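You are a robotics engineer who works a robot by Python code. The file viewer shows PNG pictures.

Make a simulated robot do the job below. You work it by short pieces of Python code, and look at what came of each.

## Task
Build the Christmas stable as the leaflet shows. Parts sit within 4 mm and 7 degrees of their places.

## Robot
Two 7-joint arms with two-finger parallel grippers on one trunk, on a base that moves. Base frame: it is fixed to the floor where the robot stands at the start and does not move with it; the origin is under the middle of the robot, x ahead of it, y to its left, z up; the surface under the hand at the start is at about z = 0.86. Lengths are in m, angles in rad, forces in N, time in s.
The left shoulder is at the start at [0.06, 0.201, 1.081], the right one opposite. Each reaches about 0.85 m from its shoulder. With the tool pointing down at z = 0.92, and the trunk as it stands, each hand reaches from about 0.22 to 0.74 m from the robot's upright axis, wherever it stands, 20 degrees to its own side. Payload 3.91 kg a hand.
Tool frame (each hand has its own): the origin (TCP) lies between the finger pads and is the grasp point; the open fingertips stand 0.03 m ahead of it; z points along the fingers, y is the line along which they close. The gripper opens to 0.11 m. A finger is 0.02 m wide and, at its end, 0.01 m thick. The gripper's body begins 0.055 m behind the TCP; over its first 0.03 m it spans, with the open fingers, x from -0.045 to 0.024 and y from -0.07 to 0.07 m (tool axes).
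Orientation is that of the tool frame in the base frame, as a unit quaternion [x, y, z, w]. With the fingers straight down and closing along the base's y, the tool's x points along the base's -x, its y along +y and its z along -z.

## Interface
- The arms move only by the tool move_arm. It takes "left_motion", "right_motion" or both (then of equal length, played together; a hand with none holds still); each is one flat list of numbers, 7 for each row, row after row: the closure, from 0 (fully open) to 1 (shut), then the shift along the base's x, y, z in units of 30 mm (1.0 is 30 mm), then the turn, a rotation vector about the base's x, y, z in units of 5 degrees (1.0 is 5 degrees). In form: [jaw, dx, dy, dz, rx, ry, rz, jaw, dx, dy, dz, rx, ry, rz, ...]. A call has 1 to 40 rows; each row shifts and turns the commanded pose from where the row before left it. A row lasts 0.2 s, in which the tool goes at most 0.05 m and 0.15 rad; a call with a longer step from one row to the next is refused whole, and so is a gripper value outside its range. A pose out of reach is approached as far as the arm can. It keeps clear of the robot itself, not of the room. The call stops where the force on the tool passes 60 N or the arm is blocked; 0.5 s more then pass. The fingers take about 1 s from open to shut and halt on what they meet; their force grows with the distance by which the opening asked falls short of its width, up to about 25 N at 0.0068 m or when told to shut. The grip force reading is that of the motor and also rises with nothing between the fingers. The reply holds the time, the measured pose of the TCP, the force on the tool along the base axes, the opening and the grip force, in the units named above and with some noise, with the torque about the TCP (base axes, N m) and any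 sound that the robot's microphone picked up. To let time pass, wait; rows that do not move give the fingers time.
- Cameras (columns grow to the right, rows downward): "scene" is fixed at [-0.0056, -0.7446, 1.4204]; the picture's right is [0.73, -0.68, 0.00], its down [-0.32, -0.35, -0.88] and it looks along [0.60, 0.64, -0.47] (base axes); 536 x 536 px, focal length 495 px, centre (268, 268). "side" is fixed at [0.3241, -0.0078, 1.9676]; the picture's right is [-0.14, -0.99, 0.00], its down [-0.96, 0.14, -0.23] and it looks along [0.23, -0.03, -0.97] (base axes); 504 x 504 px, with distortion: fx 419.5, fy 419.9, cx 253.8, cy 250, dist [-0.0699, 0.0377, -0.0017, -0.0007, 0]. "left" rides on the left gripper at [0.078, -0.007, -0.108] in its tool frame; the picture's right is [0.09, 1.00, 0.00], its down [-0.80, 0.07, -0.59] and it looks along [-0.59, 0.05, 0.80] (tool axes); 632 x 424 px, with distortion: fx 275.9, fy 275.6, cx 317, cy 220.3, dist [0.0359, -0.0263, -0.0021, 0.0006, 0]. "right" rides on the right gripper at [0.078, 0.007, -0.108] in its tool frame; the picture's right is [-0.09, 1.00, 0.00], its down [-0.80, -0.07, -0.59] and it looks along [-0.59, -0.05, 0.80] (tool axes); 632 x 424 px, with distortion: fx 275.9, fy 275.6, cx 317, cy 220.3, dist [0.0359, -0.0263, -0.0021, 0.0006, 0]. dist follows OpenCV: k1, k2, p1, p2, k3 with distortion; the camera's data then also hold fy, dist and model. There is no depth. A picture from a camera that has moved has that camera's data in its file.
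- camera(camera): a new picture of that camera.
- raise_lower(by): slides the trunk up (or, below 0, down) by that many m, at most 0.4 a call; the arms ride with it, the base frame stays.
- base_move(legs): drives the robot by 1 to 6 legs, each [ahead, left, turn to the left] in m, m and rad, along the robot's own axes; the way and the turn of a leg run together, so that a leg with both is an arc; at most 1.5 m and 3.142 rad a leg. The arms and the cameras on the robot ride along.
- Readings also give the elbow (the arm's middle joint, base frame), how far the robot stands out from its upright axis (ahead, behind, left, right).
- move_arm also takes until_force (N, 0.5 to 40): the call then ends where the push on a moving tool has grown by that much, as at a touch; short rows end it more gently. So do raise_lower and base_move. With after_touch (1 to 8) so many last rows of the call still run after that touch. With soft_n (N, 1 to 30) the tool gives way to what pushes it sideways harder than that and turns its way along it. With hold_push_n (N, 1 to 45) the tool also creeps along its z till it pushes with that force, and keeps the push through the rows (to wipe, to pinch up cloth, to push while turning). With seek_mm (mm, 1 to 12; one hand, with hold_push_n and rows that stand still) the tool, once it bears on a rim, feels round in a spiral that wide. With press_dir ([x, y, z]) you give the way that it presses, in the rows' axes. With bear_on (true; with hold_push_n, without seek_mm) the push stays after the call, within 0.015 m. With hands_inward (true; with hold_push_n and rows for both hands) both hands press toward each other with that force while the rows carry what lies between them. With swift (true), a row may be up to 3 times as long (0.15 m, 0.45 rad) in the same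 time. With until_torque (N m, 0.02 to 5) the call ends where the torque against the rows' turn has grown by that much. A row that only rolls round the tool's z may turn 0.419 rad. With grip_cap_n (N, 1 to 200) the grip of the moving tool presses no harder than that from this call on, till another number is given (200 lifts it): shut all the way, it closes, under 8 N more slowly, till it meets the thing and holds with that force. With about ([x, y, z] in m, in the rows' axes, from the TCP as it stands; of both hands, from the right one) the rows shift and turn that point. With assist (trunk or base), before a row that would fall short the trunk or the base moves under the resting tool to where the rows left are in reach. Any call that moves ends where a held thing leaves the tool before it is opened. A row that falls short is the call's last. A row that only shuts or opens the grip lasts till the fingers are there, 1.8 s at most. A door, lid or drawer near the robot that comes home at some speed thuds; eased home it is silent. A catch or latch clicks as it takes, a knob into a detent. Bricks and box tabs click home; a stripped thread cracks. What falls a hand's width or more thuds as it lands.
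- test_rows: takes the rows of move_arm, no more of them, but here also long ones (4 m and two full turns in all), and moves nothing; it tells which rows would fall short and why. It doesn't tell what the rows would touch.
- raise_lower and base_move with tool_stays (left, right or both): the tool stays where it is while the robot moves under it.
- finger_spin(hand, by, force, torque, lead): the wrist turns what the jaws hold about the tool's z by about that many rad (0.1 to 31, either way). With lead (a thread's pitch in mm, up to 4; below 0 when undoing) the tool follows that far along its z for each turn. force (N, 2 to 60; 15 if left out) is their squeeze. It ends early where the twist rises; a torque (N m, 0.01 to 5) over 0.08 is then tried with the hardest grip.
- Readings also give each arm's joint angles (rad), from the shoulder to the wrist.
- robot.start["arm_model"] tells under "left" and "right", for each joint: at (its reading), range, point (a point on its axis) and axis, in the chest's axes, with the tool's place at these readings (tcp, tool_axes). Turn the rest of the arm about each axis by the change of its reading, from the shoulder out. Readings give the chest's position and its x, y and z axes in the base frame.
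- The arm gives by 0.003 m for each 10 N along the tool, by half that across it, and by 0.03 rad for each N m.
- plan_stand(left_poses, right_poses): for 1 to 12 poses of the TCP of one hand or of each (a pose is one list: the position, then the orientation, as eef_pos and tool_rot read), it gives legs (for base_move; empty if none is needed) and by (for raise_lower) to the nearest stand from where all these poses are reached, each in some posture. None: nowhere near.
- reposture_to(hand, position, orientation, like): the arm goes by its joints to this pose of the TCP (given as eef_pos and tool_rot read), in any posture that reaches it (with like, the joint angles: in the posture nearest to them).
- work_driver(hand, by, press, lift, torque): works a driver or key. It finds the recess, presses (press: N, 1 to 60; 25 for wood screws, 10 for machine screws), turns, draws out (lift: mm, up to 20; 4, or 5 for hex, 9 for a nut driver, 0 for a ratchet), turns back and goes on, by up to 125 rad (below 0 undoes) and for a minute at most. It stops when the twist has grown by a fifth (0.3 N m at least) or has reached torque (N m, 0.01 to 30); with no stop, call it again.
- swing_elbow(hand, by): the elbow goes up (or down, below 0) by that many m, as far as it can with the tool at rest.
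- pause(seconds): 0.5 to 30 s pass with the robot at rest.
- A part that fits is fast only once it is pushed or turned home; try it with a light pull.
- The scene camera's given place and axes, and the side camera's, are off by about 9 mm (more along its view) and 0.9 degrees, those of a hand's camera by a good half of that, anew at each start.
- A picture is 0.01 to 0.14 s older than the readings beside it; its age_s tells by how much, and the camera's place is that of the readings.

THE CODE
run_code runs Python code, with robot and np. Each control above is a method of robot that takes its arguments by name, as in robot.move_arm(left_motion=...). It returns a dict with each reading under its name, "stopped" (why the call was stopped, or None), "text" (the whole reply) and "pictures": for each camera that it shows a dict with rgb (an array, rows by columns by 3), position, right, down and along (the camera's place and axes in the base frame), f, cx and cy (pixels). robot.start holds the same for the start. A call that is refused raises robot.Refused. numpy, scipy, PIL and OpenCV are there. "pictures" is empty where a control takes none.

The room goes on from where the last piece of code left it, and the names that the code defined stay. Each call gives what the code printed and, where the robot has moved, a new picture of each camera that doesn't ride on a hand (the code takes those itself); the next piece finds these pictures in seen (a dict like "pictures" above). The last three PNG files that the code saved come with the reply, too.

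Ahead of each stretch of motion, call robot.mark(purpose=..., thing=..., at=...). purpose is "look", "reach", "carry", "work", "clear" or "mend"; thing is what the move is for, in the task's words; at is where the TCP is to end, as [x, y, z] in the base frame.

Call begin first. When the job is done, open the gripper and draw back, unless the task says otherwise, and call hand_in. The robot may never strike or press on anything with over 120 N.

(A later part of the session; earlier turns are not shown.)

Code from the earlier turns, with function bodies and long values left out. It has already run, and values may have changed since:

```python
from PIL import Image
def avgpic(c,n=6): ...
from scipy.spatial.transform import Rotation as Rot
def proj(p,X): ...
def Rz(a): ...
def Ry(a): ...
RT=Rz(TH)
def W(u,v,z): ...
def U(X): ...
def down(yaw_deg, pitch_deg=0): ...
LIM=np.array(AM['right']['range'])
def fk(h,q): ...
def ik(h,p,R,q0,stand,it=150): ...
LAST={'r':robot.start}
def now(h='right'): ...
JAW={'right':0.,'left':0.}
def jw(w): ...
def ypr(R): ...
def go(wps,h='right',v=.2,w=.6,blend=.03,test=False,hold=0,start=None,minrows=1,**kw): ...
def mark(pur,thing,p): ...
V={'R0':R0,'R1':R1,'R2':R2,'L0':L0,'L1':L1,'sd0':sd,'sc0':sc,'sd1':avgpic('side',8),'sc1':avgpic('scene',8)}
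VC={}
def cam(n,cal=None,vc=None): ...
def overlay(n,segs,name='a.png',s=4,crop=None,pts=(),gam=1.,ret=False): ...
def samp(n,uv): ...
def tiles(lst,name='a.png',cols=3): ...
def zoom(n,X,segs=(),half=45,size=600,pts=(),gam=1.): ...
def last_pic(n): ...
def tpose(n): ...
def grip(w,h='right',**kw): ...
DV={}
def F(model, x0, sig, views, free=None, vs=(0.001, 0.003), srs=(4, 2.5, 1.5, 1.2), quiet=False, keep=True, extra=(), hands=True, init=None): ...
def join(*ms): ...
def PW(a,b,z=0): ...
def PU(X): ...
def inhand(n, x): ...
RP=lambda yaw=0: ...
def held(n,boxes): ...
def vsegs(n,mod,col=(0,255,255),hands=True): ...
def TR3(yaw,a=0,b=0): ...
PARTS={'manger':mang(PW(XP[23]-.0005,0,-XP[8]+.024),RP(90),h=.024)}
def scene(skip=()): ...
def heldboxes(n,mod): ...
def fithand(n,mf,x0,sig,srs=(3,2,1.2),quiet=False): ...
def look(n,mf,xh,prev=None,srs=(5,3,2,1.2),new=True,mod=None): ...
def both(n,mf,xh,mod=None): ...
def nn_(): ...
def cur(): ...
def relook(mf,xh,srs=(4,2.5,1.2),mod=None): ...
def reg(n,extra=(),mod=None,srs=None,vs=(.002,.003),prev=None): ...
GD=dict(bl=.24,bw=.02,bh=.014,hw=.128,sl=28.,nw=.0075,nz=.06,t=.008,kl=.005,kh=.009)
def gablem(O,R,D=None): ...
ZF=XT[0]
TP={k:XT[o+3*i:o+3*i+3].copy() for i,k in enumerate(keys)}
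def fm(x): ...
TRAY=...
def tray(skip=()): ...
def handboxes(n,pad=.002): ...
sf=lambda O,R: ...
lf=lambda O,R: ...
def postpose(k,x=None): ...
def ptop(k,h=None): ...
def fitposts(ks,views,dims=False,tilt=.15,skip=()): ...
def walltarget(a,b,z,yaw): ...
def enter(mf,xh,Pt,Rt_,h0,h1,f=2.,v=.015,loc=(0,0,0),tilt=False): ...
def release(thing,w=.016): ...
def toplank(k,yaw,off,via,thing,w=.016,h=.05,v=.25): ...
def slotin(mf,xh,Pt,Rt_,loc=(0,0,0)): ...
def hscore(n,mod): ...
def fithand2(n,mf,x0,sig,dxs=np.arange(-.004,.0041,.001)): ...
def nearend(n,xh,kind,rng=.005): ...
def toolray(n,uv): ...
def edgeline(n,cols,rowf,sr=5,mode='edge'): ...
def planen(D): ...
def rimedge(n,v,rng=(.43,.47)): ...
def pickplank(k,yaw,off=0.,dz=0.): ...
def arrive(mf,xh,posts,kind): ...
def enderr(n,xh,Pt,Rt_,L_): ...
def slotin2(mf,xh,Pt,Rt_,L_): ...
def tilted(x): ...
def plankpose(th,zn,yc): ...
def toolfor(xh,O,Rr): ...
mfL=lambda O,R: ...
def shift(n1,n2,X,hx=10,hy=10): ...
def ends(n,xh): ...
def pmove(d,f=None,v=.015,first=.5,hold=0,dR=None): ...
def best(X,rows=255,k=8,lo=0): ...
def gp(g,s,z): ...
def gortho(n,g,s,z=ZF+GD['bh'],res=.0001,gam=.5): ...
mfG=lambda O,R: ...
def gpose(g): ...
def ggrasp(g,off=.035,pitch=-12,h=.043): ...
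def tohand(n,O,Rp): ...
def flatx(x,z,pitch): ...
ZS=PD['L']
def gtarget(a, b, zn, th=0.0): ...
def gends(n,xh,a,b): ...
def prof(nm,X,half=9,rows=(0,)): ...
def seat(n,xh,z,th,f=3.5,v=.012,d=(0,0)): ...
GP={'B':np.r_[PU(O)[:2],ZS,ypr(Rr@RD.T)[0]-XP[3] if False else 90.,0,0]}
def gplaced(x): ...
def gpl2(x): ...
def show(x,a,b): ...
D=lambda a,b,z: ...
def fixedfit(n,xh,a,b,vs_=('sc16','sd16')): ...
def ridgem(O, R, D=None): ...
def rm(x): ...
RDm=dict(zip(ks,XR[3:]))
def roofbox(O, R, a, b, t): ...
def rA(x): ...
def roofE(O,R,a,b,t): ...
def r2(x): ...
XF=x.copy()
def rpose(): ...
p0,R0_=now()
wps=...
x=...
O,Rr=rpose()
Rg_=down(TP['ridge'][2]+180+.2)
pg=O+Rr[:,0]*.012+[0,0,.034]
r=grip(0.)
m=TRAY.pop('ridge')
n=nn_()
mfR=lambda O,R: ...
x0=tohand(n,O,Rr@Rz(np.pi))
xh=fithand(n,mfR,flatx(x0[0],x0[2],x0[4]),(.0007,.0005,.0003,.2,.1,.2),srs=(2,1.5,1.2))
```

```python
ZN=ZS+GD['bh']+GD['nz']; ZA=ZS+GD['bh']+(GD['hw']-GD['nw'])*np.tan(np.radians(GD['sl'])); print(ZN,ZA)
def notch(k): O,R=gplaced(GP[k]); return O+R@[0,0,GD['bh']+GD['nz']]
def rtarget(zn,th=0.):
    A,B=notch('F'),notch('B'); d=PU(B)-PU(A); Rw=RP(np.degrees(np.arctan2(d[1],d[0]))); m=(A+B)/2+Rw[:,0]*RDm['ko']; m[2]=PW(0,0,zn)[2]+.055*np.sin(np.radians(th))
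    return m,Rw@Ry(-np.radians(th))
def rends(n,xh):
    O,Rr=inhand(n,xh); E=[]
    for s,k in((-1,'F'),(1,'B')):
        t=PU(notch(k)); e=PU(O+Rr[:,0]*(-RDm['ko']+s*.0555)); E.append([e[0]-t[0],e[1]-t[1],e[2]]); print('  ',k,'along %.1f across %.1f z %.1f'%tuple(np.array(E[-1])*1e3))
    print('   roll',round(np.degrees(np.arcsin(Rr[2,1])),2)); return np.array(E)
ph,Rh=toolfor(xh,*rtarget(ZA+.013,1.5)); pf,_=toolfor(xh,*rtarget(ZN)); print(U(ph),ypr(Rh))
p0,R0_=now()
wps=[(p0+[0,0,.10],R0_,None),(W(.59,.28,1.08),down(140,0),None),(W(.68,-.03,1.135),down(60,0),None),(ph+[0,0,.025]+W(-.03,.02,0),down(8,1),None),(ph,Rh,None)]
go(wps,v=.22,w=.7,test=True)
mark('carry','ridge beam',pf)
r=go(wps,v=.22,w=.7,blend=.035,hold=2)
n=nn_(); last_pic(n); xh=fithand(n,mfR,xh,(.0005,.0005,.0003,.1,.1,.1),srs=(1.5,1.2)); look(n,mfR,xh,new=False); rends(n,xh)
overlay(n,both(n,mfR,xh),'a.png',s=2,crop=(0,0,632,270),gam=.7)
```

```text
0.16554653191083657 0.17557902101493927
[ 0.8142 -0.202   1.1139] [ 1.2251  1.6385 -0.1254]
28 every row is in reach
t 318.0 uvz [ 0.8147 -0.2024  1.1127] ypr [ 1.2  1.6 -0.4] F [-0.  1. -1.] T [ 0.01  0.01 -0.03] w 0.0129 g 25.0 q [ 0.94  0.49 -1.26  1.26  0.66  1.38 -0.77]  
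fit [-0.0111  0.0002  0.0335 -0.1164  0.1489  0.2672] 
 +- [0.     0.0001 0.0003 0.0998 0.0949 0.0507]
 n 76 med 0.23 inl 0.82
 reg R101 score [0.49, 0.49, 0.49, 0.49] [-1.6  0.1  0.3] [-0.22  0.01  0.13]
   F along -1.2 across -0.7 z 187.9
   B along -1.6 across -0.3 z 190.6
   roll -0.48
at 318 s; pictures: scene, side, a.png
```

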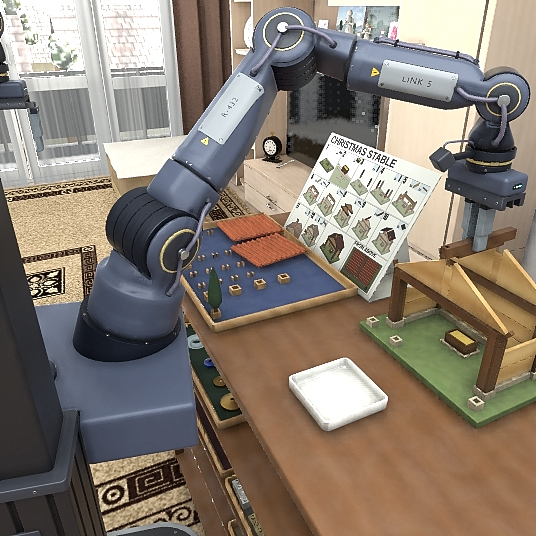

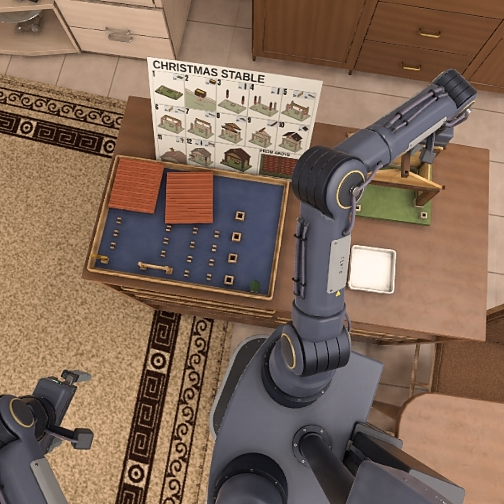

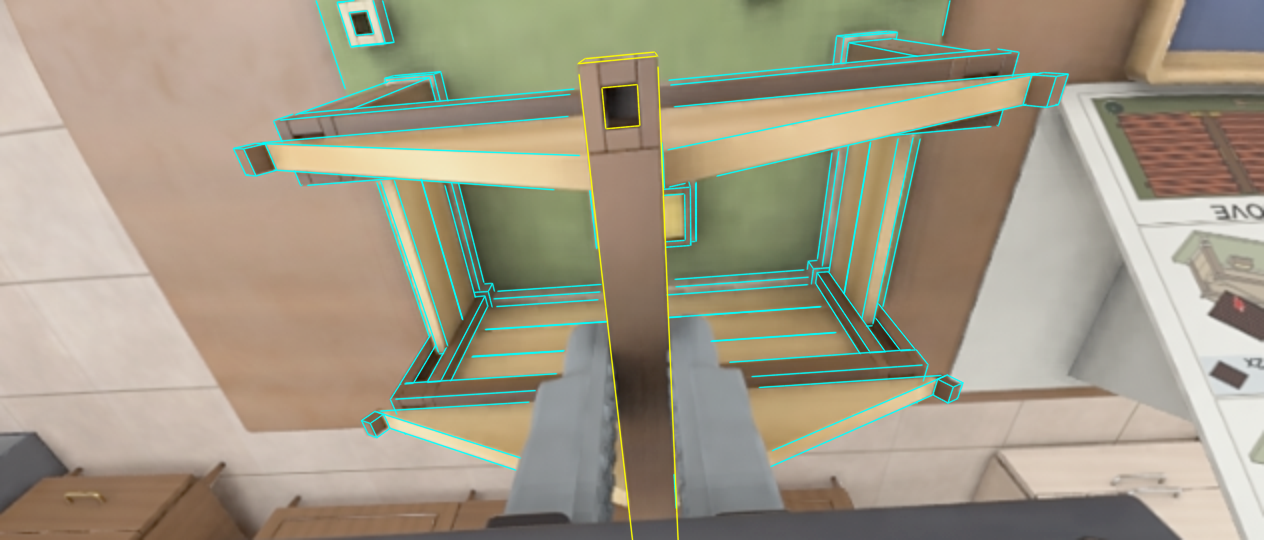

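```python
def fitgables(views,free=None,sig=(.001,.001,.0002,.3,.4,.05)):
    x=F(lambda x:join(scene(skip=['gF','gB']),gablem(*gplaced(x[:6])),gablem(*gplaced(x[6:]))),np.r_[GP['F'],GP['B']],np.r_[sig,sig],views,free=free,srs=(2,1.2),vs=(.002,.003))
    GP['F'],GP['B']=x[:6],x[6:]; PARTS['gF']=gablem(*gplaced(GP['F'])); PARTS['gB']=gablem(*gplaced(GP['B']))
fitgables([n]); E=rends(n,xh); print(PU(notch('F')),PU(notch('B')))
V['sc19']=avgpic('scene',10); F(lambda x:scene(),[],[],['sc18'],vs=(.003,.003),srs=(2,1.2)); DV['sc19']=DV['sc18'].copy(); VC['sc19']=VC['sc18'].copy()
O,Rr=inhand(n,xh); M=join(scene(),mfR(O,Rr))
tiles([zoom('sc19',O,vsegs('sc19',M),half=(48,30),size=780),zoom('sc19',O,[],half=(48,30),size=780)],cols=2)
```

```text
fit [-0.0547  0.0005  0.0961 90.0956 -0.1197 -0.024   0.0562 -0.0001  0.096  90.1756 -0.3458 -0.0083] 
 +- [0.0001 0.0001 0.0001 0.0224 0.0639 0.048  0.0001 0.0001 0.0001 0.0454 0.1871 0.0485]
 n 1394 med 0.27 inl 0.72
  R101 1394 [-0.9  0.7 -0.3] [-0.31  0.15 -0.03] +- [0.1 0.2 0.1]
   F along -0.9 across -0.4 z 187.4
   B along -0.6 across 0.3 z 189.8
   roll -0.57
[-0.0548  0.0005  0.1649] [ 0.0558 -0.0001  0.1649]
 n 1050 med 0.3 inl 0.75
  sc18 1050 [0.8 0.7 0.5] [-0.04 -0.13  0.1 ] +- [0.3 0.2 0.2]
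at 318 s; pictures: a.png
```

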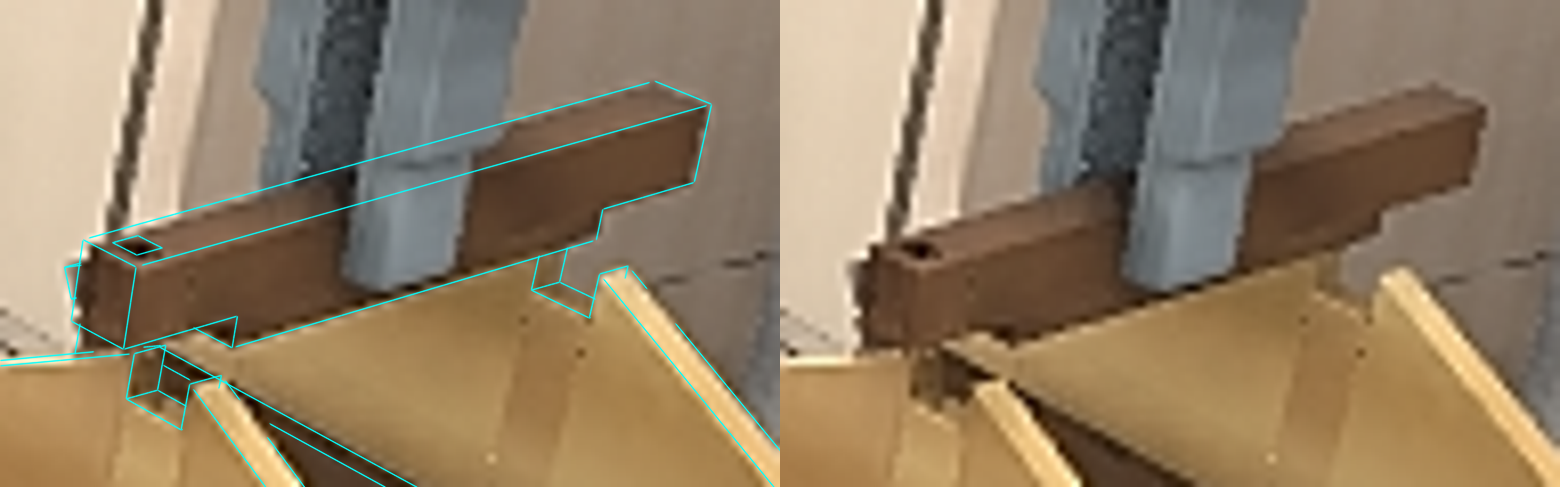

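```python
p0,R0_=now(); D=lambda a,b,z: p0+RP(0)@np.array([a,b,z])
r=go([(D(.0007,.0001,-.004),R0_,None),(D(.0007,.0001,-.0185),R0_,None)],v=.012,blend=.001,start=(p0,R0_),until_force=1.5)
n=relook(mfR,xh); E=rends(n,xh); print(LAST['r']['right_wrist_torque'],LAST['r']['right_wrist_force'])
V['sc19']=avgpic('scene',10); O,Rr=inhand(n,xh); M=join(scene(),mfR(O,Rr))
tiles([zoom('sc19',O,vsegs('sc19',M),half=(48,30),size=700),zoom(n,notch('F'),both(n,mfR,xh),half=(48,30),size=700,gam=.7)],cols=2)
```

```text
t 320.2 uvz [ 0.8146 -0.2016  1.1007] ypr [ 1.1  1.5 -0.4] F [-0.4  0.4 -0.2] T [-0.01  0.01 -0.01] w 0.0129 g 25.1 q [ 0.95  0.5  -1.25  1.27  0.67  1.36 -0.77] STOP stopped in row 9 (right hand): the force on the tool changed by as much as  
 reg R102 score [0.54, 0.54, 0.54, 0.54] [ 0.   0.4 -0.1] [-0.37  0.17  0.08]
   F along -0.1 across 0.0 z 175.7
   B along 0.3 across 0.7 z 177.9
   roll -0.63
[-0.01, 0.01, -0.01] [-0.3, 0.5, -0.2]
at 320 s; pictures: scene, side, a.png
```

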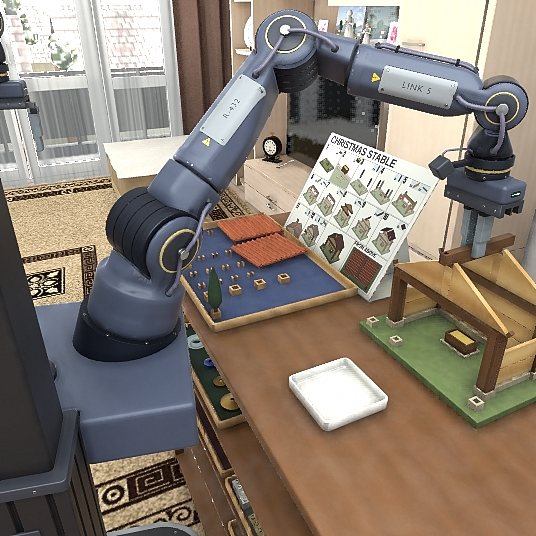

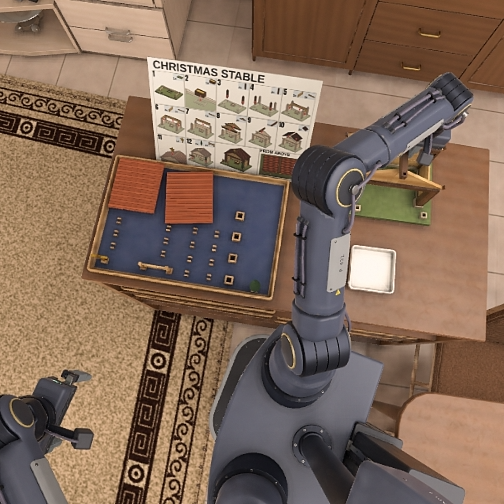

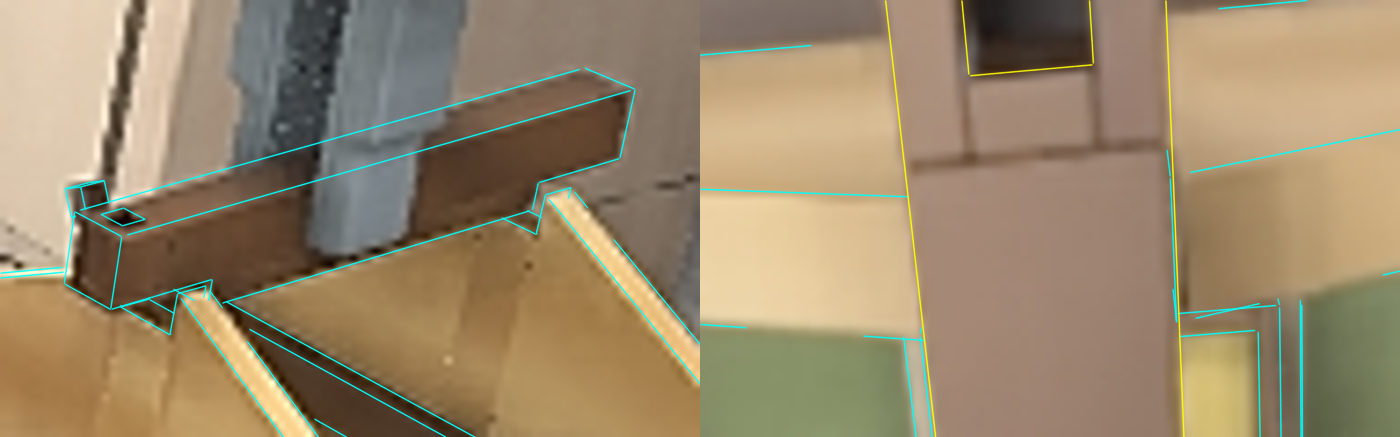

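```python
O,Rr=inhand(n,xh); c=cam(n); print('camera across',(Rr.T@(c['position']-O)).round(4))
Og,Rg=gplaced(GP['F']); ys=np.arange(.004,.011,.0001)
N=PU(notch('F'))
pr=np.mean([samp(n,proj(c,np.array([PW(N[0]+a,N[1]+y,ZA-.0005) for y in ys]))) for a in(-.002,0,.002)],0)
print(np.c_[ys*1e3,pr][::3].round(1))
Image.fromarray(zoom(n,notch('F')+[0,0,.01],[],half=(36,24),size=900,gam=.7)).save('a.png')
```

```text
camera across [-0.0814  0.0035  0.1349]
[[  4.  138.  121.3 110.2]
 [  4.3 137.7 121.  109.9]
 [  4.6 137.5 120.7 109.7]
 [  4.9 137.1 120.5 109.4]
 [  5.2 136.8 120.2 109.2]
 [  5.5 136.6 120.1 109. ]
 [  5.8 136.7 120.2 108.9]
 [  6.1 136.4 120.1 108.6]
 [  6.4 135.3 119.1 107.4]
 [  6.7 132.3 116.  103.9]
 [  7.  128.9 112.9 100.1]
 [  7.3 126.  110.5  96.8]
 [  7.6 124.2 109.1  94. ]
 [  7.9 120.3 104.8  86.8]
 [  8.2 122.3 106.5  86.9]
 [  8.5 127.  111.2  90.6]
 [  8.8 129.5 113.3  91.6]
 [  9.1 131.  114.3  91.9]
 [  9.4 131.8 114.8  91.9]
 [  9.7 132.7 115.4  92.2]
 [ 10.  133.7 116.2  92.8]
 [ 10.3 134.7 117.1  93.5]
 [ 10.6 135.6 118.   94.2]
 [ 10.9 136.6 118.9  95. ]]
at 320 s; pictures: a.png
```

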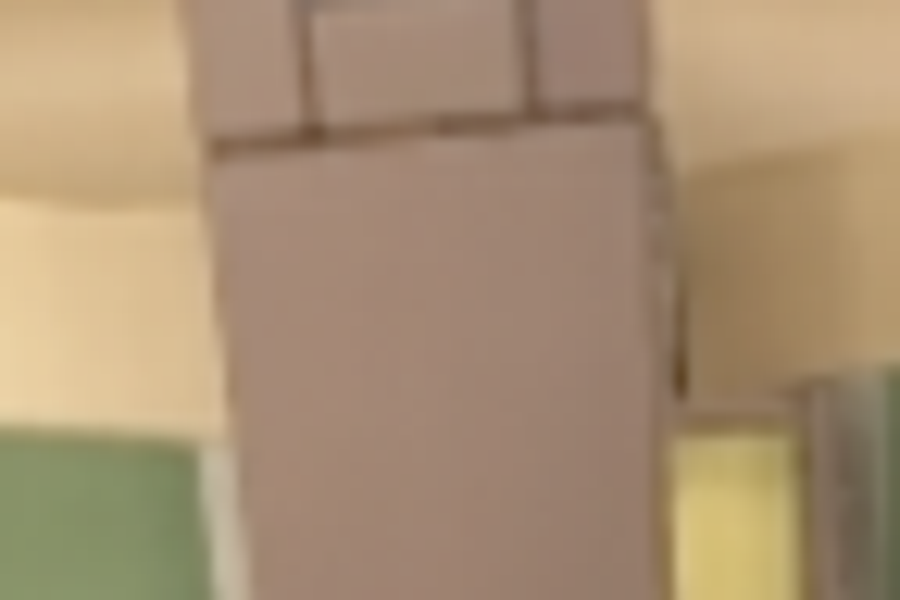

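```python
p0,R0_=now(); D=lambda a,b,z: p0+RP(0)@np.array([a,b,z])
r=go([(D(0,.0007,0),R0_,None),(D(0,.0007,-.0022),R0_,None),(D(0,-.0002,-.0028),R0_,None),(D(0,-.0002,-.007),R0_,None)],v=.004,blend=.0002,start=(p0,R0_),until_force=1.6)
n=relook(mfR,xh); E=rends(n,xh); print(LAST['r']['right_wrist_torque'],LAST['r']['right_wrist_force'])
V['sc19']=avgpic('scene',10); O,Rr=inhand(n,xh); M=join(scene(),mfR(O,Rr))
tiles([zoom('sc19',O,[],half=(48,30),size=700),zoom(n,notch('F'),[],half=(48,30),size=700,gam=.7)],cols=2)
```

```text
t 322.5 uvz [ 0.815  -0.2016  1.098 ] ypr [ 1.1  1.5 -0.3] F [ 0.2  0.2 -0.4] T [ 0.01 -0.02  0.  ] w 0.0129 g 24.6 q [ 0.95  0.51 -1.24  1.28  0.67  1.35 -0.78] STOP stopped in row 9 (right hand): the force on the tool changed by as much as  
 reg R103 score [0.51, 0.51, 0.51, 0.51] [-0.4  0.4 -0.6] [-0.42  0.12  0.  ]
   F along -0.1 across 0.1 z 172.4
   B along 0.2 across 0.6 z 174.6
   roll -0.63
[0.0, -0.02, 0.0] [0.2, 0.1, -0.4]
at 323 s; pictures: scene, side, a.png
```

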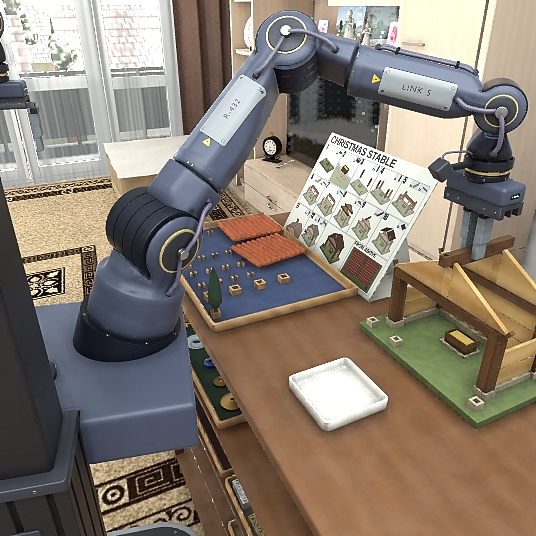

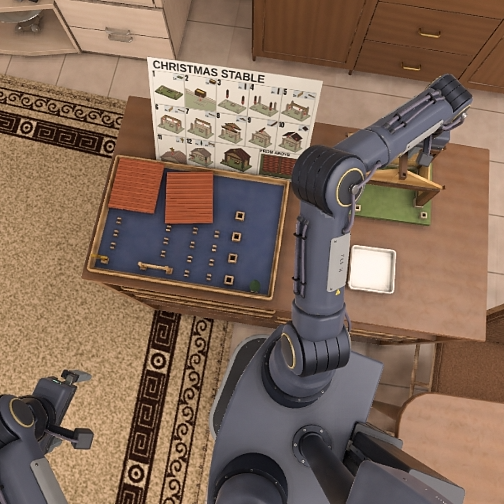

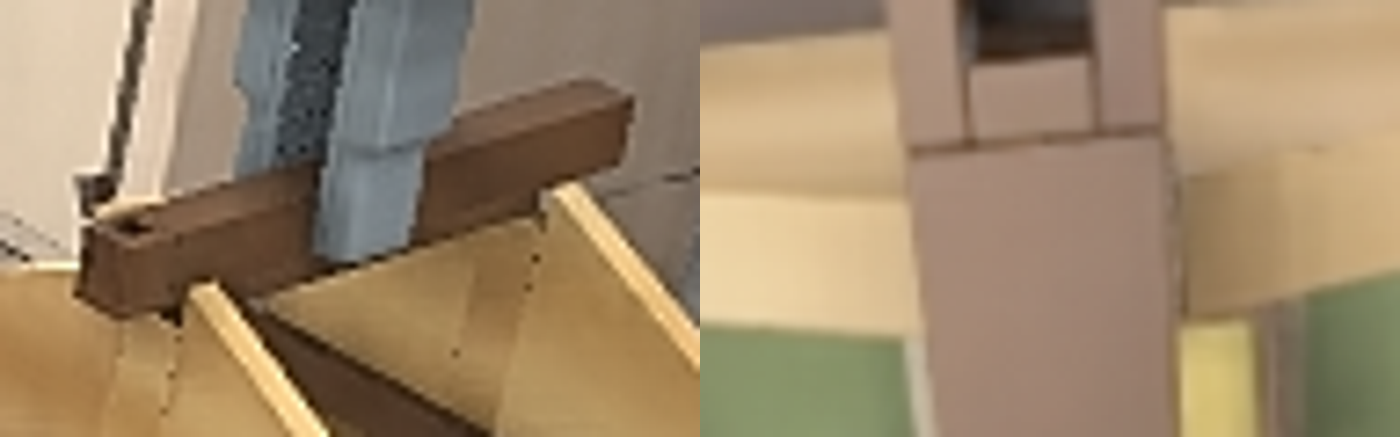

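```python
p0,R0_=now(); D=lambda a,b,z: p0+RP(0)@np.array([a,b,z])
r=go([(D(0,.0001,.0005),R0_,None),(D(0,.0009,.0005),R0_,None),(D(0,.0009,-.004),R0_,None)],v=.004,blend=.0002,start=(p0,R0_),until_force=1.6)
n=relook(mfR,xh); E=rends(n,xh); print(LAST['r']['right_wrist_torque'],LAST['r']['right_wrist_force'])
V['sc19']=avgpic('scene',10); O,Rr=inhand(n,xh); M=join(scene(),mfR(O,Rr))
tiles([zoom('sc19',O,[],half=(48,30),size=700),zoom(n,notch('F'),[],half=(48,30),size=700,gam=.7)],cols=2)
```

```text
t 324.7 uvz [ 0.8154 -0.2012  1.0932] ypr [ 1.2  1.5 -0.3] F [ 0.7  0.1 -0.2] T [-0.04  0.02 -0.02] w 0.0129 g 25.3 q [ 0.95  0.51 -1.24  1.28  0.68  1.34 -0.78]  
 reg R104 score [0.53, 0.53, 0.53, 0.53] [-0.6  0.2  0.1] [-0.44  0.14 -0.03]
   F along 0.2 across 0.3 z 168.3
   B along 0.5 across 1.0 z 170.6
   roll -0.64
[-0.03, 0.03, -0.02] [0.7, -0.1, -0.2]
at 325 s; pictures: scene, side, a.png
```

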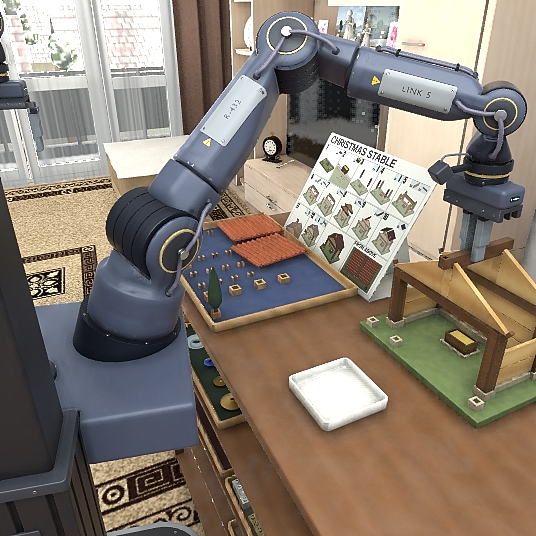

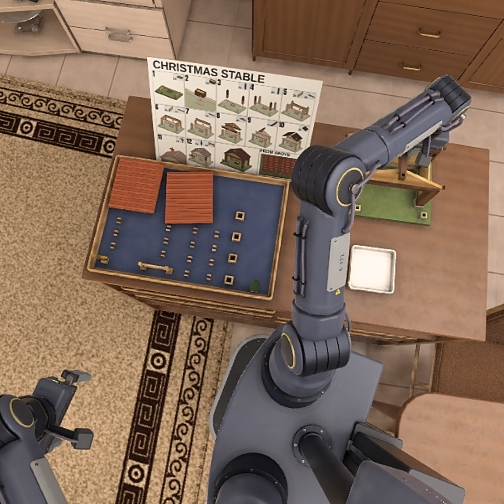

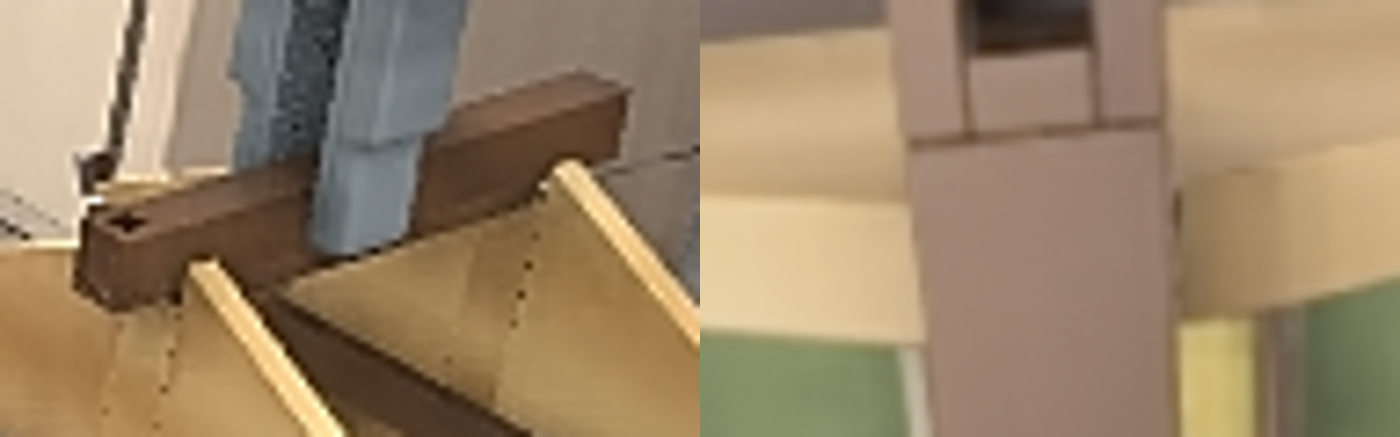

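```python
r=seat(cur(),xh,ZN-.003,1.2,d=(-.0002,0))
n=relook(mfR,xh); E=rends(n,xh); nseat=n
assert E[:,2].max()<ZN+.002
release('ridge beam',.026)
n=nn_(); last_pic(n); O,Rr=inhand(nseat,xh); d_=PU(O+Rr[:,0])-PU(O); GP['R']=np.r_[PU(O)[:2],ZN-.0005,np.degrees(np.arctan2(d_[1],d_[0])),0,0]
PARTS['ridge']=mfR(*gplaced(GP['R'])); reg(n,mod=scene())
GP['R']=F(lambda x:join(scene(skip=['ridge']),mfR(*gplaced(x))),GP['R'],[.001,.001,.0005,.3,.2,.05],[n],srs=(2,1.2),vs=(.002,.003)); PARTS['ridge']=mfR(*gplaced(GP['R'])); fitgables([n])
overlay(n,vsegs(n,scene()),'a.png',s=2,crop=(0,0,632,270),gam=.7)
print(LAST['r']['text'][-700:])
```

```text
t 326.4 uvz [ 0.8161 -0.2009  1.0905] ypr [ 1.1  0.4 -0.6] F [ 0.2 -1.5  0.3] T [0.   0.05 0.05] w 0.0128 g 24.9 q [ 0.96  0.52 -1.23  1.27  0.67  1.35 -0.77] STOP stopped in row 6 (right hand): the force on the tool changed by as much as  
 reg R105 score [0.5, 0.5, 0.5, 0.5] [-0.6  0.  -0.7] [-0.18  0.21 -0.  ]
   F along -0.0 across 0.4 z 165.6
   B along 0.4 across 1.0 z 165.6
   roll -0.66
t 327.1 uvz [ 0.8156 -0.2008  1.0893] ypr [ 1.2  0.3 -0.6] F [ 0.1 -0.5  0.1] T [ 0.02 -0.04  0.  ] w 0.0259 g 0.0 q [ 0.96  0.53 -1.23  1.27  0.67  1.35 -0.77]  
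 reg R106 score [0.52, 0.52, 0.52, 0.52] [-0.   0.6  0.5] [-0.4   0.07 -0.07]
fit [-0.0004  0.0011  0.1652  0.0677  0.0421  0.008 ] 
 +- [0.     0.0001 0.0004 0.0418 0.1168 0.0493]
 n 1607 med 0.31 inl 0.68
  R106 1607 [0.  0.8 0.5] [-0.46  0.1  -0.07] +- [0. 0. 0.]
fit [-0.0546  0.0005  0.0958 90.0383 -0.1446 -0.041   0.0565  0.0003  0.0957 90.1972 -0.6398 -0.0078] 
 +- [0.     0.     0.0001 0.0172 0.0456 0.0245 0.0001 0.0001 0.0001 0.0457 0.2285 0.0487]
 n 1607 med 0.29 inl 0.72
  R106 1607 [0.  0.7 0.2] [-0.44  0.09 -0.09] +- [0.  0.  0.1]
858, 1.4449]
right_eef_pos: [0.7196, -0.4347, 1.0909]
right_tool_rot: [0.141, 0.99, -0.006, 0.002]
right_wrist_force: [-0.1, -0.5, 0.1]
right_mean force: [-0.18, 0.36, -0.06]
right_wrist_torque: [0.01, -0.04, 0.0]
right_gripper_width: 0.0259
right_grip_force: 0.0
right_joint angles: [0.96, 0.527, -1.232, 1.269, 0.67, 1.351, -0.768]
right_elbow: [0.5626, -0.1646, 1.3597]
right joints allow a turn about the tool's z of: [4.014, -2.443]
trunk travel left (down, up): [-0.577, 0.013]
robot x, y, heading: [0.1083, -0.0886, 1.049]
stands out: [0.492, 0.287, 0.311, 0.749]
chest position: [0.1117, -0.0883, 1.1322]
chest axes: [[0.4983, 0.867, -0.0011], [-0.867, 0.4983, 0.0013], [0.0017, 0.0002, 1.0]]
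at 327 s; pictures: scene, side, a.png
```

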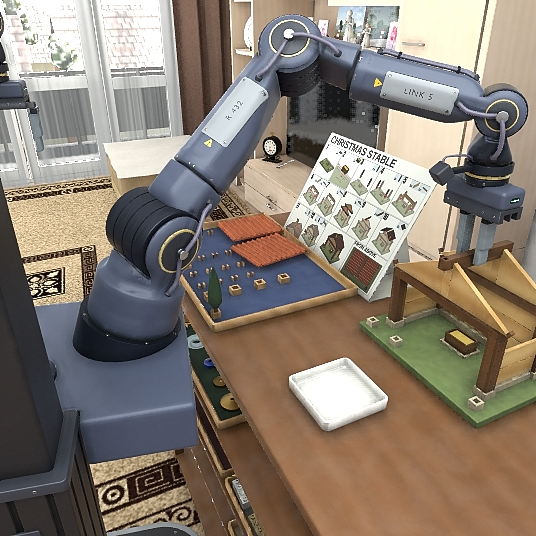

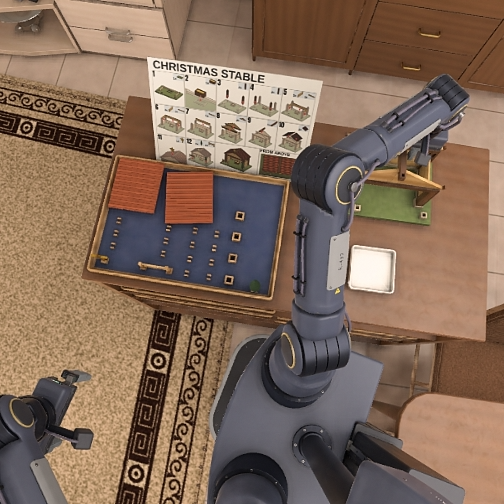

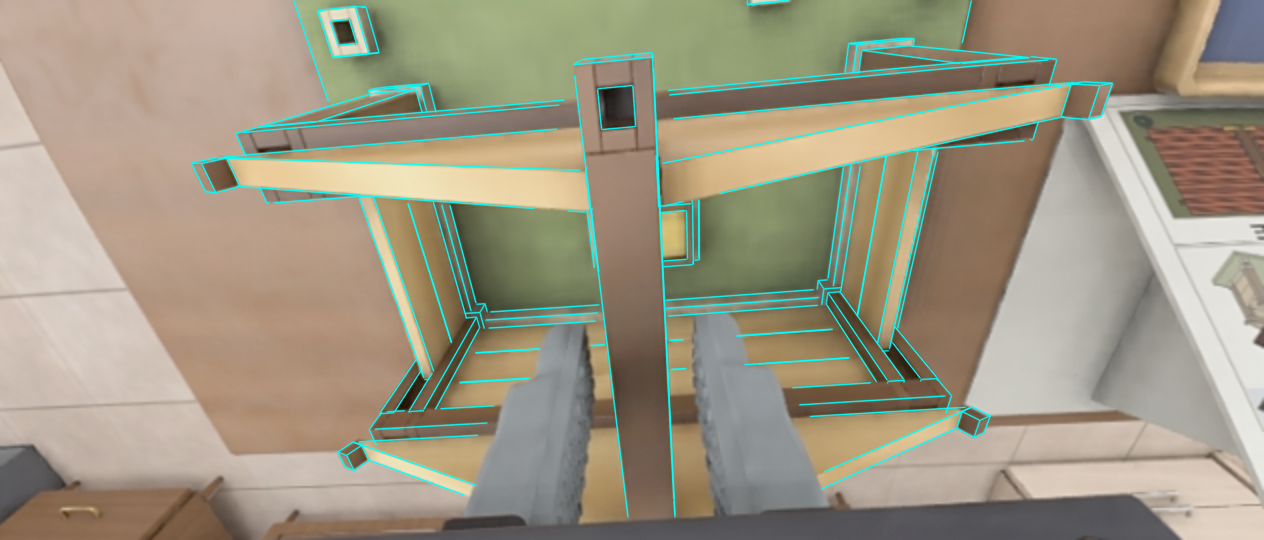

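```python
ST=(.1117,-.0883,1.049,1.1322)
qn=np.array(LAST['r']['right_joint angles']); pp,RR,P,A=fk('right',qn); print(Rz(ST[2])@pp+[ST[0],ST[1],ST[3]],now()[0])
def scoopR(yaw,al,s,roll=0.):
    # fingers toward table yaw, al degrees below level; s=+1: camera to the left; roll about the fingers (positive: left side up)
    Rr=RT@Rz(np.radians(yaw))@Ry(np.radians(al))@Rot.from_rotvec([np.radians(roll),0,0]).as_matrix()
    z=Rr[:,0]; x=s*Rr[:,1]; return np.c_[x,np.cross(z,x),z]
def iks(p,R,st,n=40,seed=0):
    rs=np.random.RandomState(seed); out=[]
    for i in range(n):
        q0=LIM[:,0]+(LIM[:,1]-LIM[:,0])*(.15+.7*rs.rand(7)); q,e,el=ik('right',p,R,q0,st)
        if e<1e-3: out.append((float(np.minimum(q-LIM[:,0],LIM[:,1]-q).min()),q,el))
    out.sort(key=lambda a:-a[0]); return out
sl=GD['sl']
poses={}
for s in(1,-1):
    poses['A',s]=(W(.607,.315,.895),scoopR(9.45,52,s)); poses['Aup',s]=(W(.67,.325,1.0),scoopR(9.45,52,s))
    poses['B',s]=(W(.62,.465,.895),scoopR(0,52,s))
    poses['left',s]=(PW(-.093,.066,.148),scoopR(.89,0,s,-sl)); poses['right',s]=(PW(-.093,-.066,.148),scoopR(.89,0,s,sl))
for k,(p,R) in poses.items():
    o=iks(p,R,ST,30); print(k,len(o))
    for m,q,el in o[:3]: print('    ',round(m,2),q.round(2),U(el).round(2))
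```

```text
[ 0.7177 -0.4351  1.0905] [ 0.719  -0.4343  1.0893]
('A', 1) 22
     0.71 [ 0.34  0.8   0.12  1.94  1.31 -0.92  0.92] [0.54 0.15 1.33]
     0.71 [-0.02  0.82 -0.33  1.94 -1.71  0.64 -2.15] [0.47 0.19 1.35]
     0.71 [-0.56  1.24 -1.11  1.94  0.82  0.05  2.01] [0.28 0.25 1.29]
('Aup', 1) 23
     0.83 [-0.57  1.05 -1.34  1.83  0.57  0.3   2.02] [0.31 0.22 1.34]
     0.83 [ 0.04  0.55 -0.31  1.83  1.79 -0.67  0.39] [0.48 0.11 1.4 ]
     0.83 [ 0.08  0.55 -0.26  1.83  1.77 -0.69  0.4 ] [0.49 0.11 1.4 ]
('B', 1) 20
     0.91 [ 0.04  1.09 -0.13  1.24  1.96 -0.94  0.48] [0.47 0.24 1.27]
     0.9 [ 0.23  1.1   0.19  1.24  1.7  -1.11  0.53] [0.52 0.22 1.25]
     0.9 [ 0.04  1.09 -0.14  1.24  1.97 -0.93  0.48] [0.47 0.24 1.27]
('left', 1) 21
     0.24 [-0.38 -0.97 -2.04  2.41 -0.68 -1.29  0.43] [ 0.45 -0.32  1.28]
     0.24 [-0.57 -0.76 -2.3   2.41 -0.65 -1.46  0.65] [ 0.5  -0.27  1.32]
     0.24 [ 1.78  0.55 -0.07  2.41 -0.48 -1.77  1.12] [ 0.59 -0.13  1.34]
('right', 1) 18
     0.26 [ 1.98  0.62 -0.28  2.13  2.39  1.74 -0.75] [ 0.58 -0.17  1.33]
     0.12 [ 1.67  0.72 -0.67  2.13 -0.59 -1.89  2.59] [ 0.63 -0.12  1.29]
     0.06 [-1.59 -0.79  2.32  2.13 -0.5  -1.95  2.69] [ 0.64 -0.1   1.27]
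('A', -1) 14
     0.71 [ 0.34  0.8   0.13  1.94  1.31 -0.92 -2.23] [0.55 0.15 1.33]
     0.71 [-0.54  1.21 -1.08  1.94 -0.06  0.03 -0.28] [0.29 0.25 1.3 ]
     0.71 [-0.53  1.19 -1.06  1.94 -0.62  0.04  0.27] [0.3  0.25 1.3 ]
('Aup', -1) 16
     0.83 [-0.19  0.61 -0.62  1.83 -1.18  0.52  0.31] [0.44 0.14 1.4 ]
     0.83 [-0.26  0.65 -0.73  1.83 -1.09  0.47  0.26] [0.43 0.15 1.4 ]
     0.83 [-0.56  1.01 -1.31  1.83  0.43  0.28 -1.  ] [0.31 0.22 1.35]
('B', -1) 15
     0.93 [-0.11  1.13 -0.41  1.24 -0.92  0.8   0.38] [0.43 0.26 1.28]
     0.92 [-0.13  1.14 -0.44  1.24 -0.88  0.79  0.36] [0.42 0.26 1.28]
     0.89 [-0.19  1.17 -0.56  1.24 -0.74  0.74  0.3 ] [0.4  0.26 1.28]
('left', -1) 19
     0.24 [-0.5  -0.82 -2.21  2.41 -0.66 -1.41 -2.56] [ 0.48 -0.29  1.31]
     0.24 [-0.43 -0.9  -2.11  2.41 -0.68 -1.34 -2.65] [ 0.46 -0.31  1.29]
     0.24 [-0.32 -1.08 -1.95  2.41  2.46  1.21  0.32] [ 0.42 -0.34  1.25]
('right', -1) 18
     0.41 [-0.06 -1.05 -1.99  2.13  2.05  0.95  1.81] [ 0.35 -0.34  1.28]
     0.34 [-0.02 -1.12 -1.92  2.13 -1.1  -0.87 -1.38] [ 0.33 -0.35  1.27]
     0.26 [ 1.97  0.62 -0.29  2.13 -0.74 -1.75 -0.74] [ 0.58 -0.17  1.33]
at 327 s; pictures: none, as the robot has not moved
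```

```python
def tseq(ps,start=None,h='right'):
    p0,R0_=start or now(h); rows=[]
    for p,R in ps:
        rows+= [JAW[h],*((p-p0)/.03),*(np.degrees(Rot.from_matrix(R@R0_.T).as_rotvec())/5)]; p0,R0_=p,R
    return robot.test_rows(**{h+'_motion':[float(x) for x in rows]})['text']
p0,R0_=now()
def seq(s,side,src='A'):
    v0,yw=(.315,9.45) if src=='A' else (.465,0)
    sg=1 if side=='left' else -1
    return [(p0+[0,0,.05],R0_),(W(.68,0,1.13),scoopR(5,75,s) if False else down(45*(-s),10)),(W(.58,v0,1.0),scoopR(yw,52,s)),(W(.607,v0,.895),scoopR(yw,52,s)),(W(.67,v0+.01,1.0),scoopR(yw,52,s)),(W(.64,v0-.02,1.05),scoopR(yw,45,s)),
      (W(.64,.05,1.10),scoopR(0,20,s)),(W(.68,-.1,1.12),scoopR(0,5,s,-sg*10)),(PW(-.093,sg*.066,.20),scoopR(.89,0,s,-sg*sl)),(PW(-.093,sg*.066,.148),scoopR(.89,0,s,-sg*sl)),(PW(-.13,sg*.066,.148),scoopR(.89,0,s,-sg*sl))]
for s in(1,-1):
    print(s,ypr(scoopR(9.45,52,s)))
    for side in('left','right'): print(s,side,tseq(seq(s,side)))
```

```text
1 [-80.55   0.    38.  ]
1 left right hand would fall short: row 7, 8, 9, 10, 11 (row 7: joint 4 at its end (1 is at the shoulder); short by 0.025 m and 0.052 rad; another posture of the arm reaches the last pose; with assist the robot looks for a place from which the rows are in reach)
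1 right right hand would fall short: row 7, 8, 9, 10, 11 (row 7: joint 4 at its end (1 is at the shoulder); short by 0.025 m and 0.052 rad; another posture of the arm reaches the last pose; with assist the robot looks for a place from which the rows are in reach)
-1 [ 99.45  -0.   -38.  ]
-1 left right hand would fall short: row 7, 8, 9, 10, 11 (row 7: joint 4 at its end (1 is at the shoulder); short by 0.024 m and 0.052 rad; another posture of the arm reaches the last pose; with assist the robot looks for a place from which the rows are in reach)
-1 right right hand would fall short: row 7, 8, 9, 10, 11 (row 7: joint 4 at its end (1 is at the shoulder); short by 0.024 m and 0.052 rad; another posture of the arm reaches the last pose; with assist the robot looks for a place from which the rows are in reach)
at 327 s; pictures: scene, side
```

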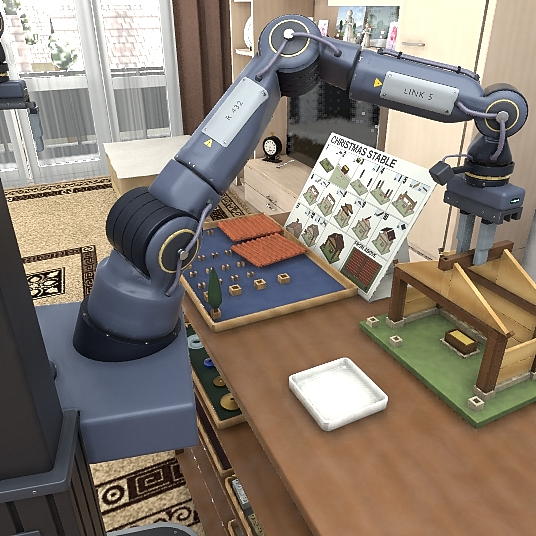

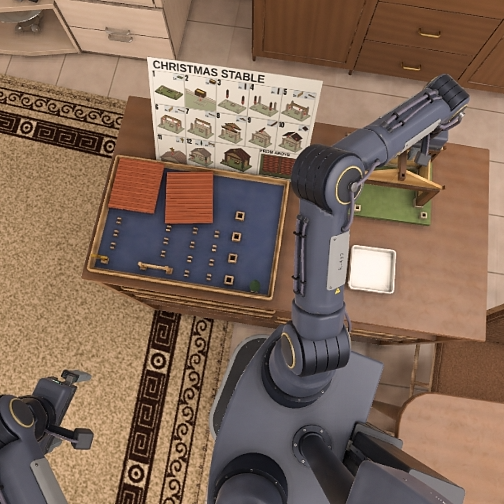

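```python
left_=Rz(1.049)@[0,1,0]
def seq2(s,sides,d):
    S=[(p0+[0,0,.05]+d,R0_)]
    for src,side in zip('AB',sides):
        v0,yw=(.315,9.45) if src=='A' else (.465,0); sg=1 if side=='left' else -1
        S+=[(W(.62,.05,1.12),scoopR(5,55 if src=='A' else 25,s)),(W(.58,v0,1.0),scoopR(yw,52,s)),(W(.607,v0,.895),scoopR(yw,52,s)),(W(.68,v0+.01,1.01),scoopR(yw,52,s)),(W(.65,v0-.02,1.06),scoopR(yw,45,s)),
      (W(.66,.05,1.11),scoopR(0,20,s)),(W(.70,-.1,1.12),scoopR(0,5,s,-sg*10)),(PW(-.093,sg*.066,.20),scoopR(.89,0,s,-sg*sl)),(PW(-.093,sg*.066,.148),scoopR(.89,0,s,-sg*sl)),(PW(-.14,sg*.066,.148),scoopR(.89,0,s,-sg*sl))]
    return [(p-d,R) for p,R in S]
for dd in(.10,.15,.20):
    for s in(1,-1):
        for sides in(('left','right'),('right','left')): print(dd,s,sides,tseq(seq2(s,sides,left_*dd))[:170])
pl=robot.camera(camera='left')['pictures']['left']; Image.fromarray(pl['rgb']).save('a.png'); print(U(pl['position']),U(pl['along']),U(pl['right']))
```

```text
0.1 1 ('left', 'right') right hand would fall short: row 12 (row 12: joint 5 at its end (1 is at the shoulder); short by 0.128 m and 0.384 rad; another posture of the arm reaches the last pose; 
0.1 1 ('right', 'left') every row is in reach
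0.1 -1 ('left', 'right') every row is in reach
0.1 -1 ('right', 'left') every row is in reach
0.15 1 ('left', 'right') every row is in reach
0.15 1 ('right', 'left') every row is in reach
0.15 -1 ('left', 'right') every row is in reach
0.15 -1 ('right', 'left') right hand would fall short: row 15, 16 (row 15: joint 7 at its end (1 is at the shoulder); short by 0.08 m and 0.0 rad; another posture of the arm reaches the last pose;
0.2 1 ('left', 'right') every row is in reach
0.2 1 ('right', 'left') every row is in reach
0.2 -1 ('left', 'right') every row is in reach
0.2 -1 ('right', 'left') every row is in reach
[0.1489 0.3163 1.31  ] [ 0.0783  0.5897 -0.8038] [-0.9912  0.1323  0.0005]
at 327 s; pictures: scene, side, a.png
```

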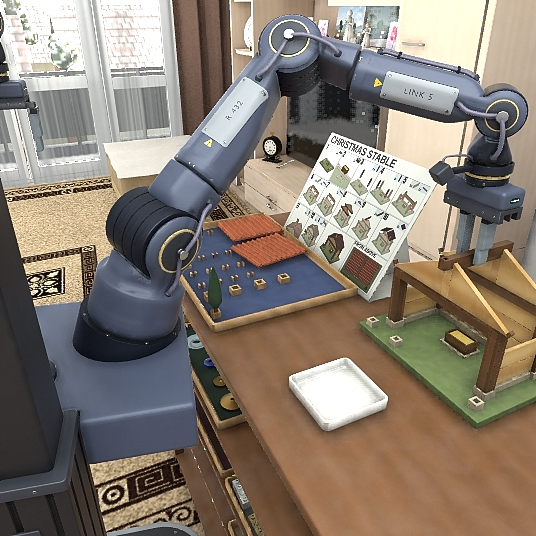

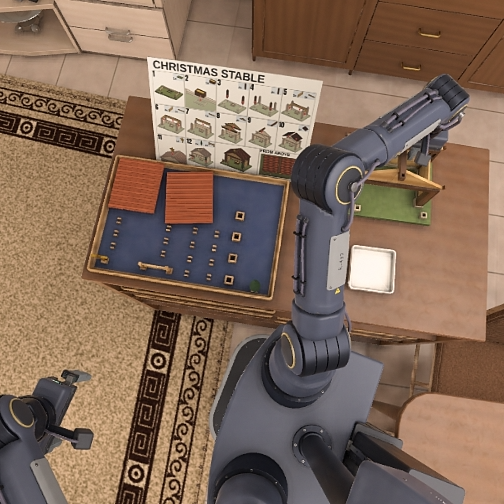

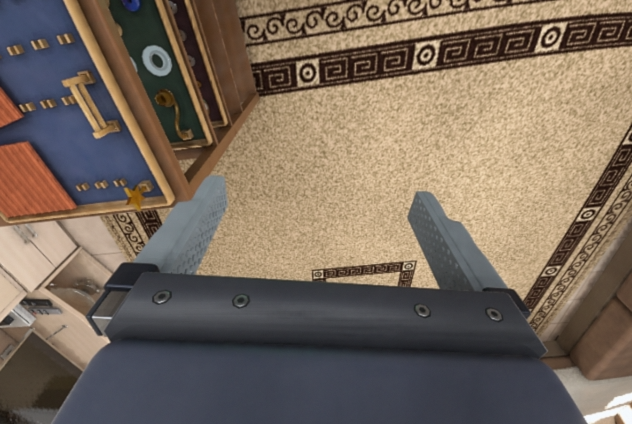

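```python
def seq3(d,pit):
    S=[(p0+[0,0,.05]+d,R0_),(W(.6,.1,1.12),down(60,0)),(W(.485,.507,1.02),down(90,pit)),(W(.485,.507,.945),down(90,pit)),(W(.52,.4,1.08),down(90,pit)),(W(.757,-.202,1.185),down(90,pit)),(W(.757,-.202,1.14),down(90,pit)),(W(.757,-.202,1.19),down(90,pit)),
       (W(.5,.1,1.05),down(0,25)),(W(.472,.101,.955),down(0,25)),(W(.5,.05,1.05),down(0,25)),(W(.74,-.329,1.0),down(0,25)),(W(.74,-.329,.97),down(0,25))]
    return [(p-d,R) for p,R in S]
for dd in(.12,.14,.16):
    for pit in(0,-25): print(dd,pit,tseq(seq3(left_*dd,pit))[:150])
    print(dd,tseq(seq2(-1,('left','right'),left_*dd))[:170])
for dd in(.12,.15):
    st=(ST[0]+left_[0]*dd,ST[1]+left_[1]*dd,ST[2],ST[3])
    for k in[('A',-1),('B',-1),('left',-1),('right',-1)]:
        o=iks(*poses[k],st,20); print(dd,k)
        for m,q,el in o[:3]: print('    ',round(m,2),q.round(2),U(el).round(2))
```

```text
0.12 0 every row is in reach
0.12 -25 right hand would fall short: row 3, 4 (row 3: joint 6 at its end (1 is at the shoulder); short by 0.015 m and 0.035 rad; another posture of the arm re
0.12 every row is in reach
0.14 0 every row is in reach
0.14 -25 right hand would fall short: row 3, 4 (row 3: joint 6 at its end (1 is at the shoulder); short by 0.02 m and 0.035 rad; another posture of the arm rea
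0.14 every row is in reach
0.16 0 right hand would fall short: row 6, 8 (row 6: joint 4 at its end (1 is at the shoulder); short by 0.007 m and 0.0 rad; another posture of the arm reac
0.16 -25 right hand would fall short: row 3, 4 (row 3: joint 6 at its end (1 is at the shoulder); short by 0.026 m and 0.035 rad; another posture of the arm re
0.16 every row is in reach
0.12 ('A', -1)
     0.86 [-0.18  1.06 -1.02  1.8  -0.2  -0.03 -0.43] [0.29 0.27 1.3 ]
     0.86 [-0.2   1.09 -1.06  1.8  -0.95 -0.05  0.34] [0.29 0.28 1.3 ]
     0.86 [-0.2   1.1  -1.07  1.8  -0.97 -0.06  0.37] [0.29 0.28 1.3 ]
0.12 ('B', -1)
     0.95 [ 0.12  1.11 -0.41  1.12 -0.9   0.71  0.16] [0.37 0.26 1.26]
     0.93 [ 0.07  1.13 -0.51  1.12 -0.78  0.67  0.11] [0.36 0.27 1.26]
     0.88 [ 0.56  1.12  0.48  1.12 -1.67  1.12  0.31] [0.48 0.2  1.22]
0.12 ('left', -1)
     0.49 [ 1.19  0.67 -0.7   2.03 -0.25 -1.52 -1.57] [0.51 0.01 1.31]
     0.46 [ 1.09  0.74 -0.86  2.03 -0.2  -1.54 -1.47] [0.52 0.03 1.3 ]
     0.46 [ 1.05  0.77 -0.91  2.03 -0.17 -1.55 -1.42] [0.52 0.05 1.29]
0.12 ('right', -1)
     0.48 [-0.38 -0.99 -2.06  1.77 -0.98 -0.85 -1.19] [ 0.33 -0.3   1.27]
     0.43 [ 1.82  0.68 -0.31  1.77 -0.6  -1.45 -0.57] [ 0.49 -0.12  1.31]
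     0.42 [-0.34 -1.05 -1.98  1.77  2.14  0.79  1.89] [ 0.31 -0.31  1.26]
0.15 ('A', -1)
     0.92 [-0.1   1.05 -1.02  1.74 -0.99 -0.04  0.31] [0.29 0.28 1.3 ]
     0.92 [-0.08  1.02 -0.97  1.74  0.41 -0.03 -1.13] [0.3  0.27 1.31]
     0.92 [-0.09  1.03 -0.99  1.74 -0.23 -0.02 -0.48] [0.29 0.27 1.3 ]
0.15 ('B', -1)
     0.97 [ 0.52  1.09  0.3   1.06 -1.52  1.    0.24] [0.44 0.21 1.23]
     0.95 [ 0.18  1.11 -0.4   1.06 -0.88  0.7   0.09] [0.36 0.26 1.26]
     0.93 [ 0.14  1.13 -0.49  1.06 -0.78  0.67  0.04] [0.35 0.27 1.25]
0.15 ('left', -1)
     0.57 [ 1.2   0.69 -0.7   1.93 -0.25 -1.44 -1.54] [0.48 0.01 1.31]
     0.55 [ 1.1   0.76 -0.85  1.93 -0.2  -1.46 -1.45] [0.49 0.04 1.29]
     0.55 [ 1.09  0.76 -0.86  1.93 -0.19 -1.46 -1.44] [0.49 0.04 1.29]
0.15 ('right', -1)
     0.5 [ 1.48  0.85 -0.8   1.66 -0.38 -1.51 -0.29] [ 0.51 -0.05  1.26]
     0.49 [ 1.46  0.86 -0.84  1.66 -0.36 -1.52 -0.26] [ 0.51 -0.04  1.25]
     0.48 [-0.46 -0.98 -2.09  1.66 -0.98 -0.82 -1.14] [ 0.32 -0.29  1.27]
at 327 s; pictures: scene, side
```

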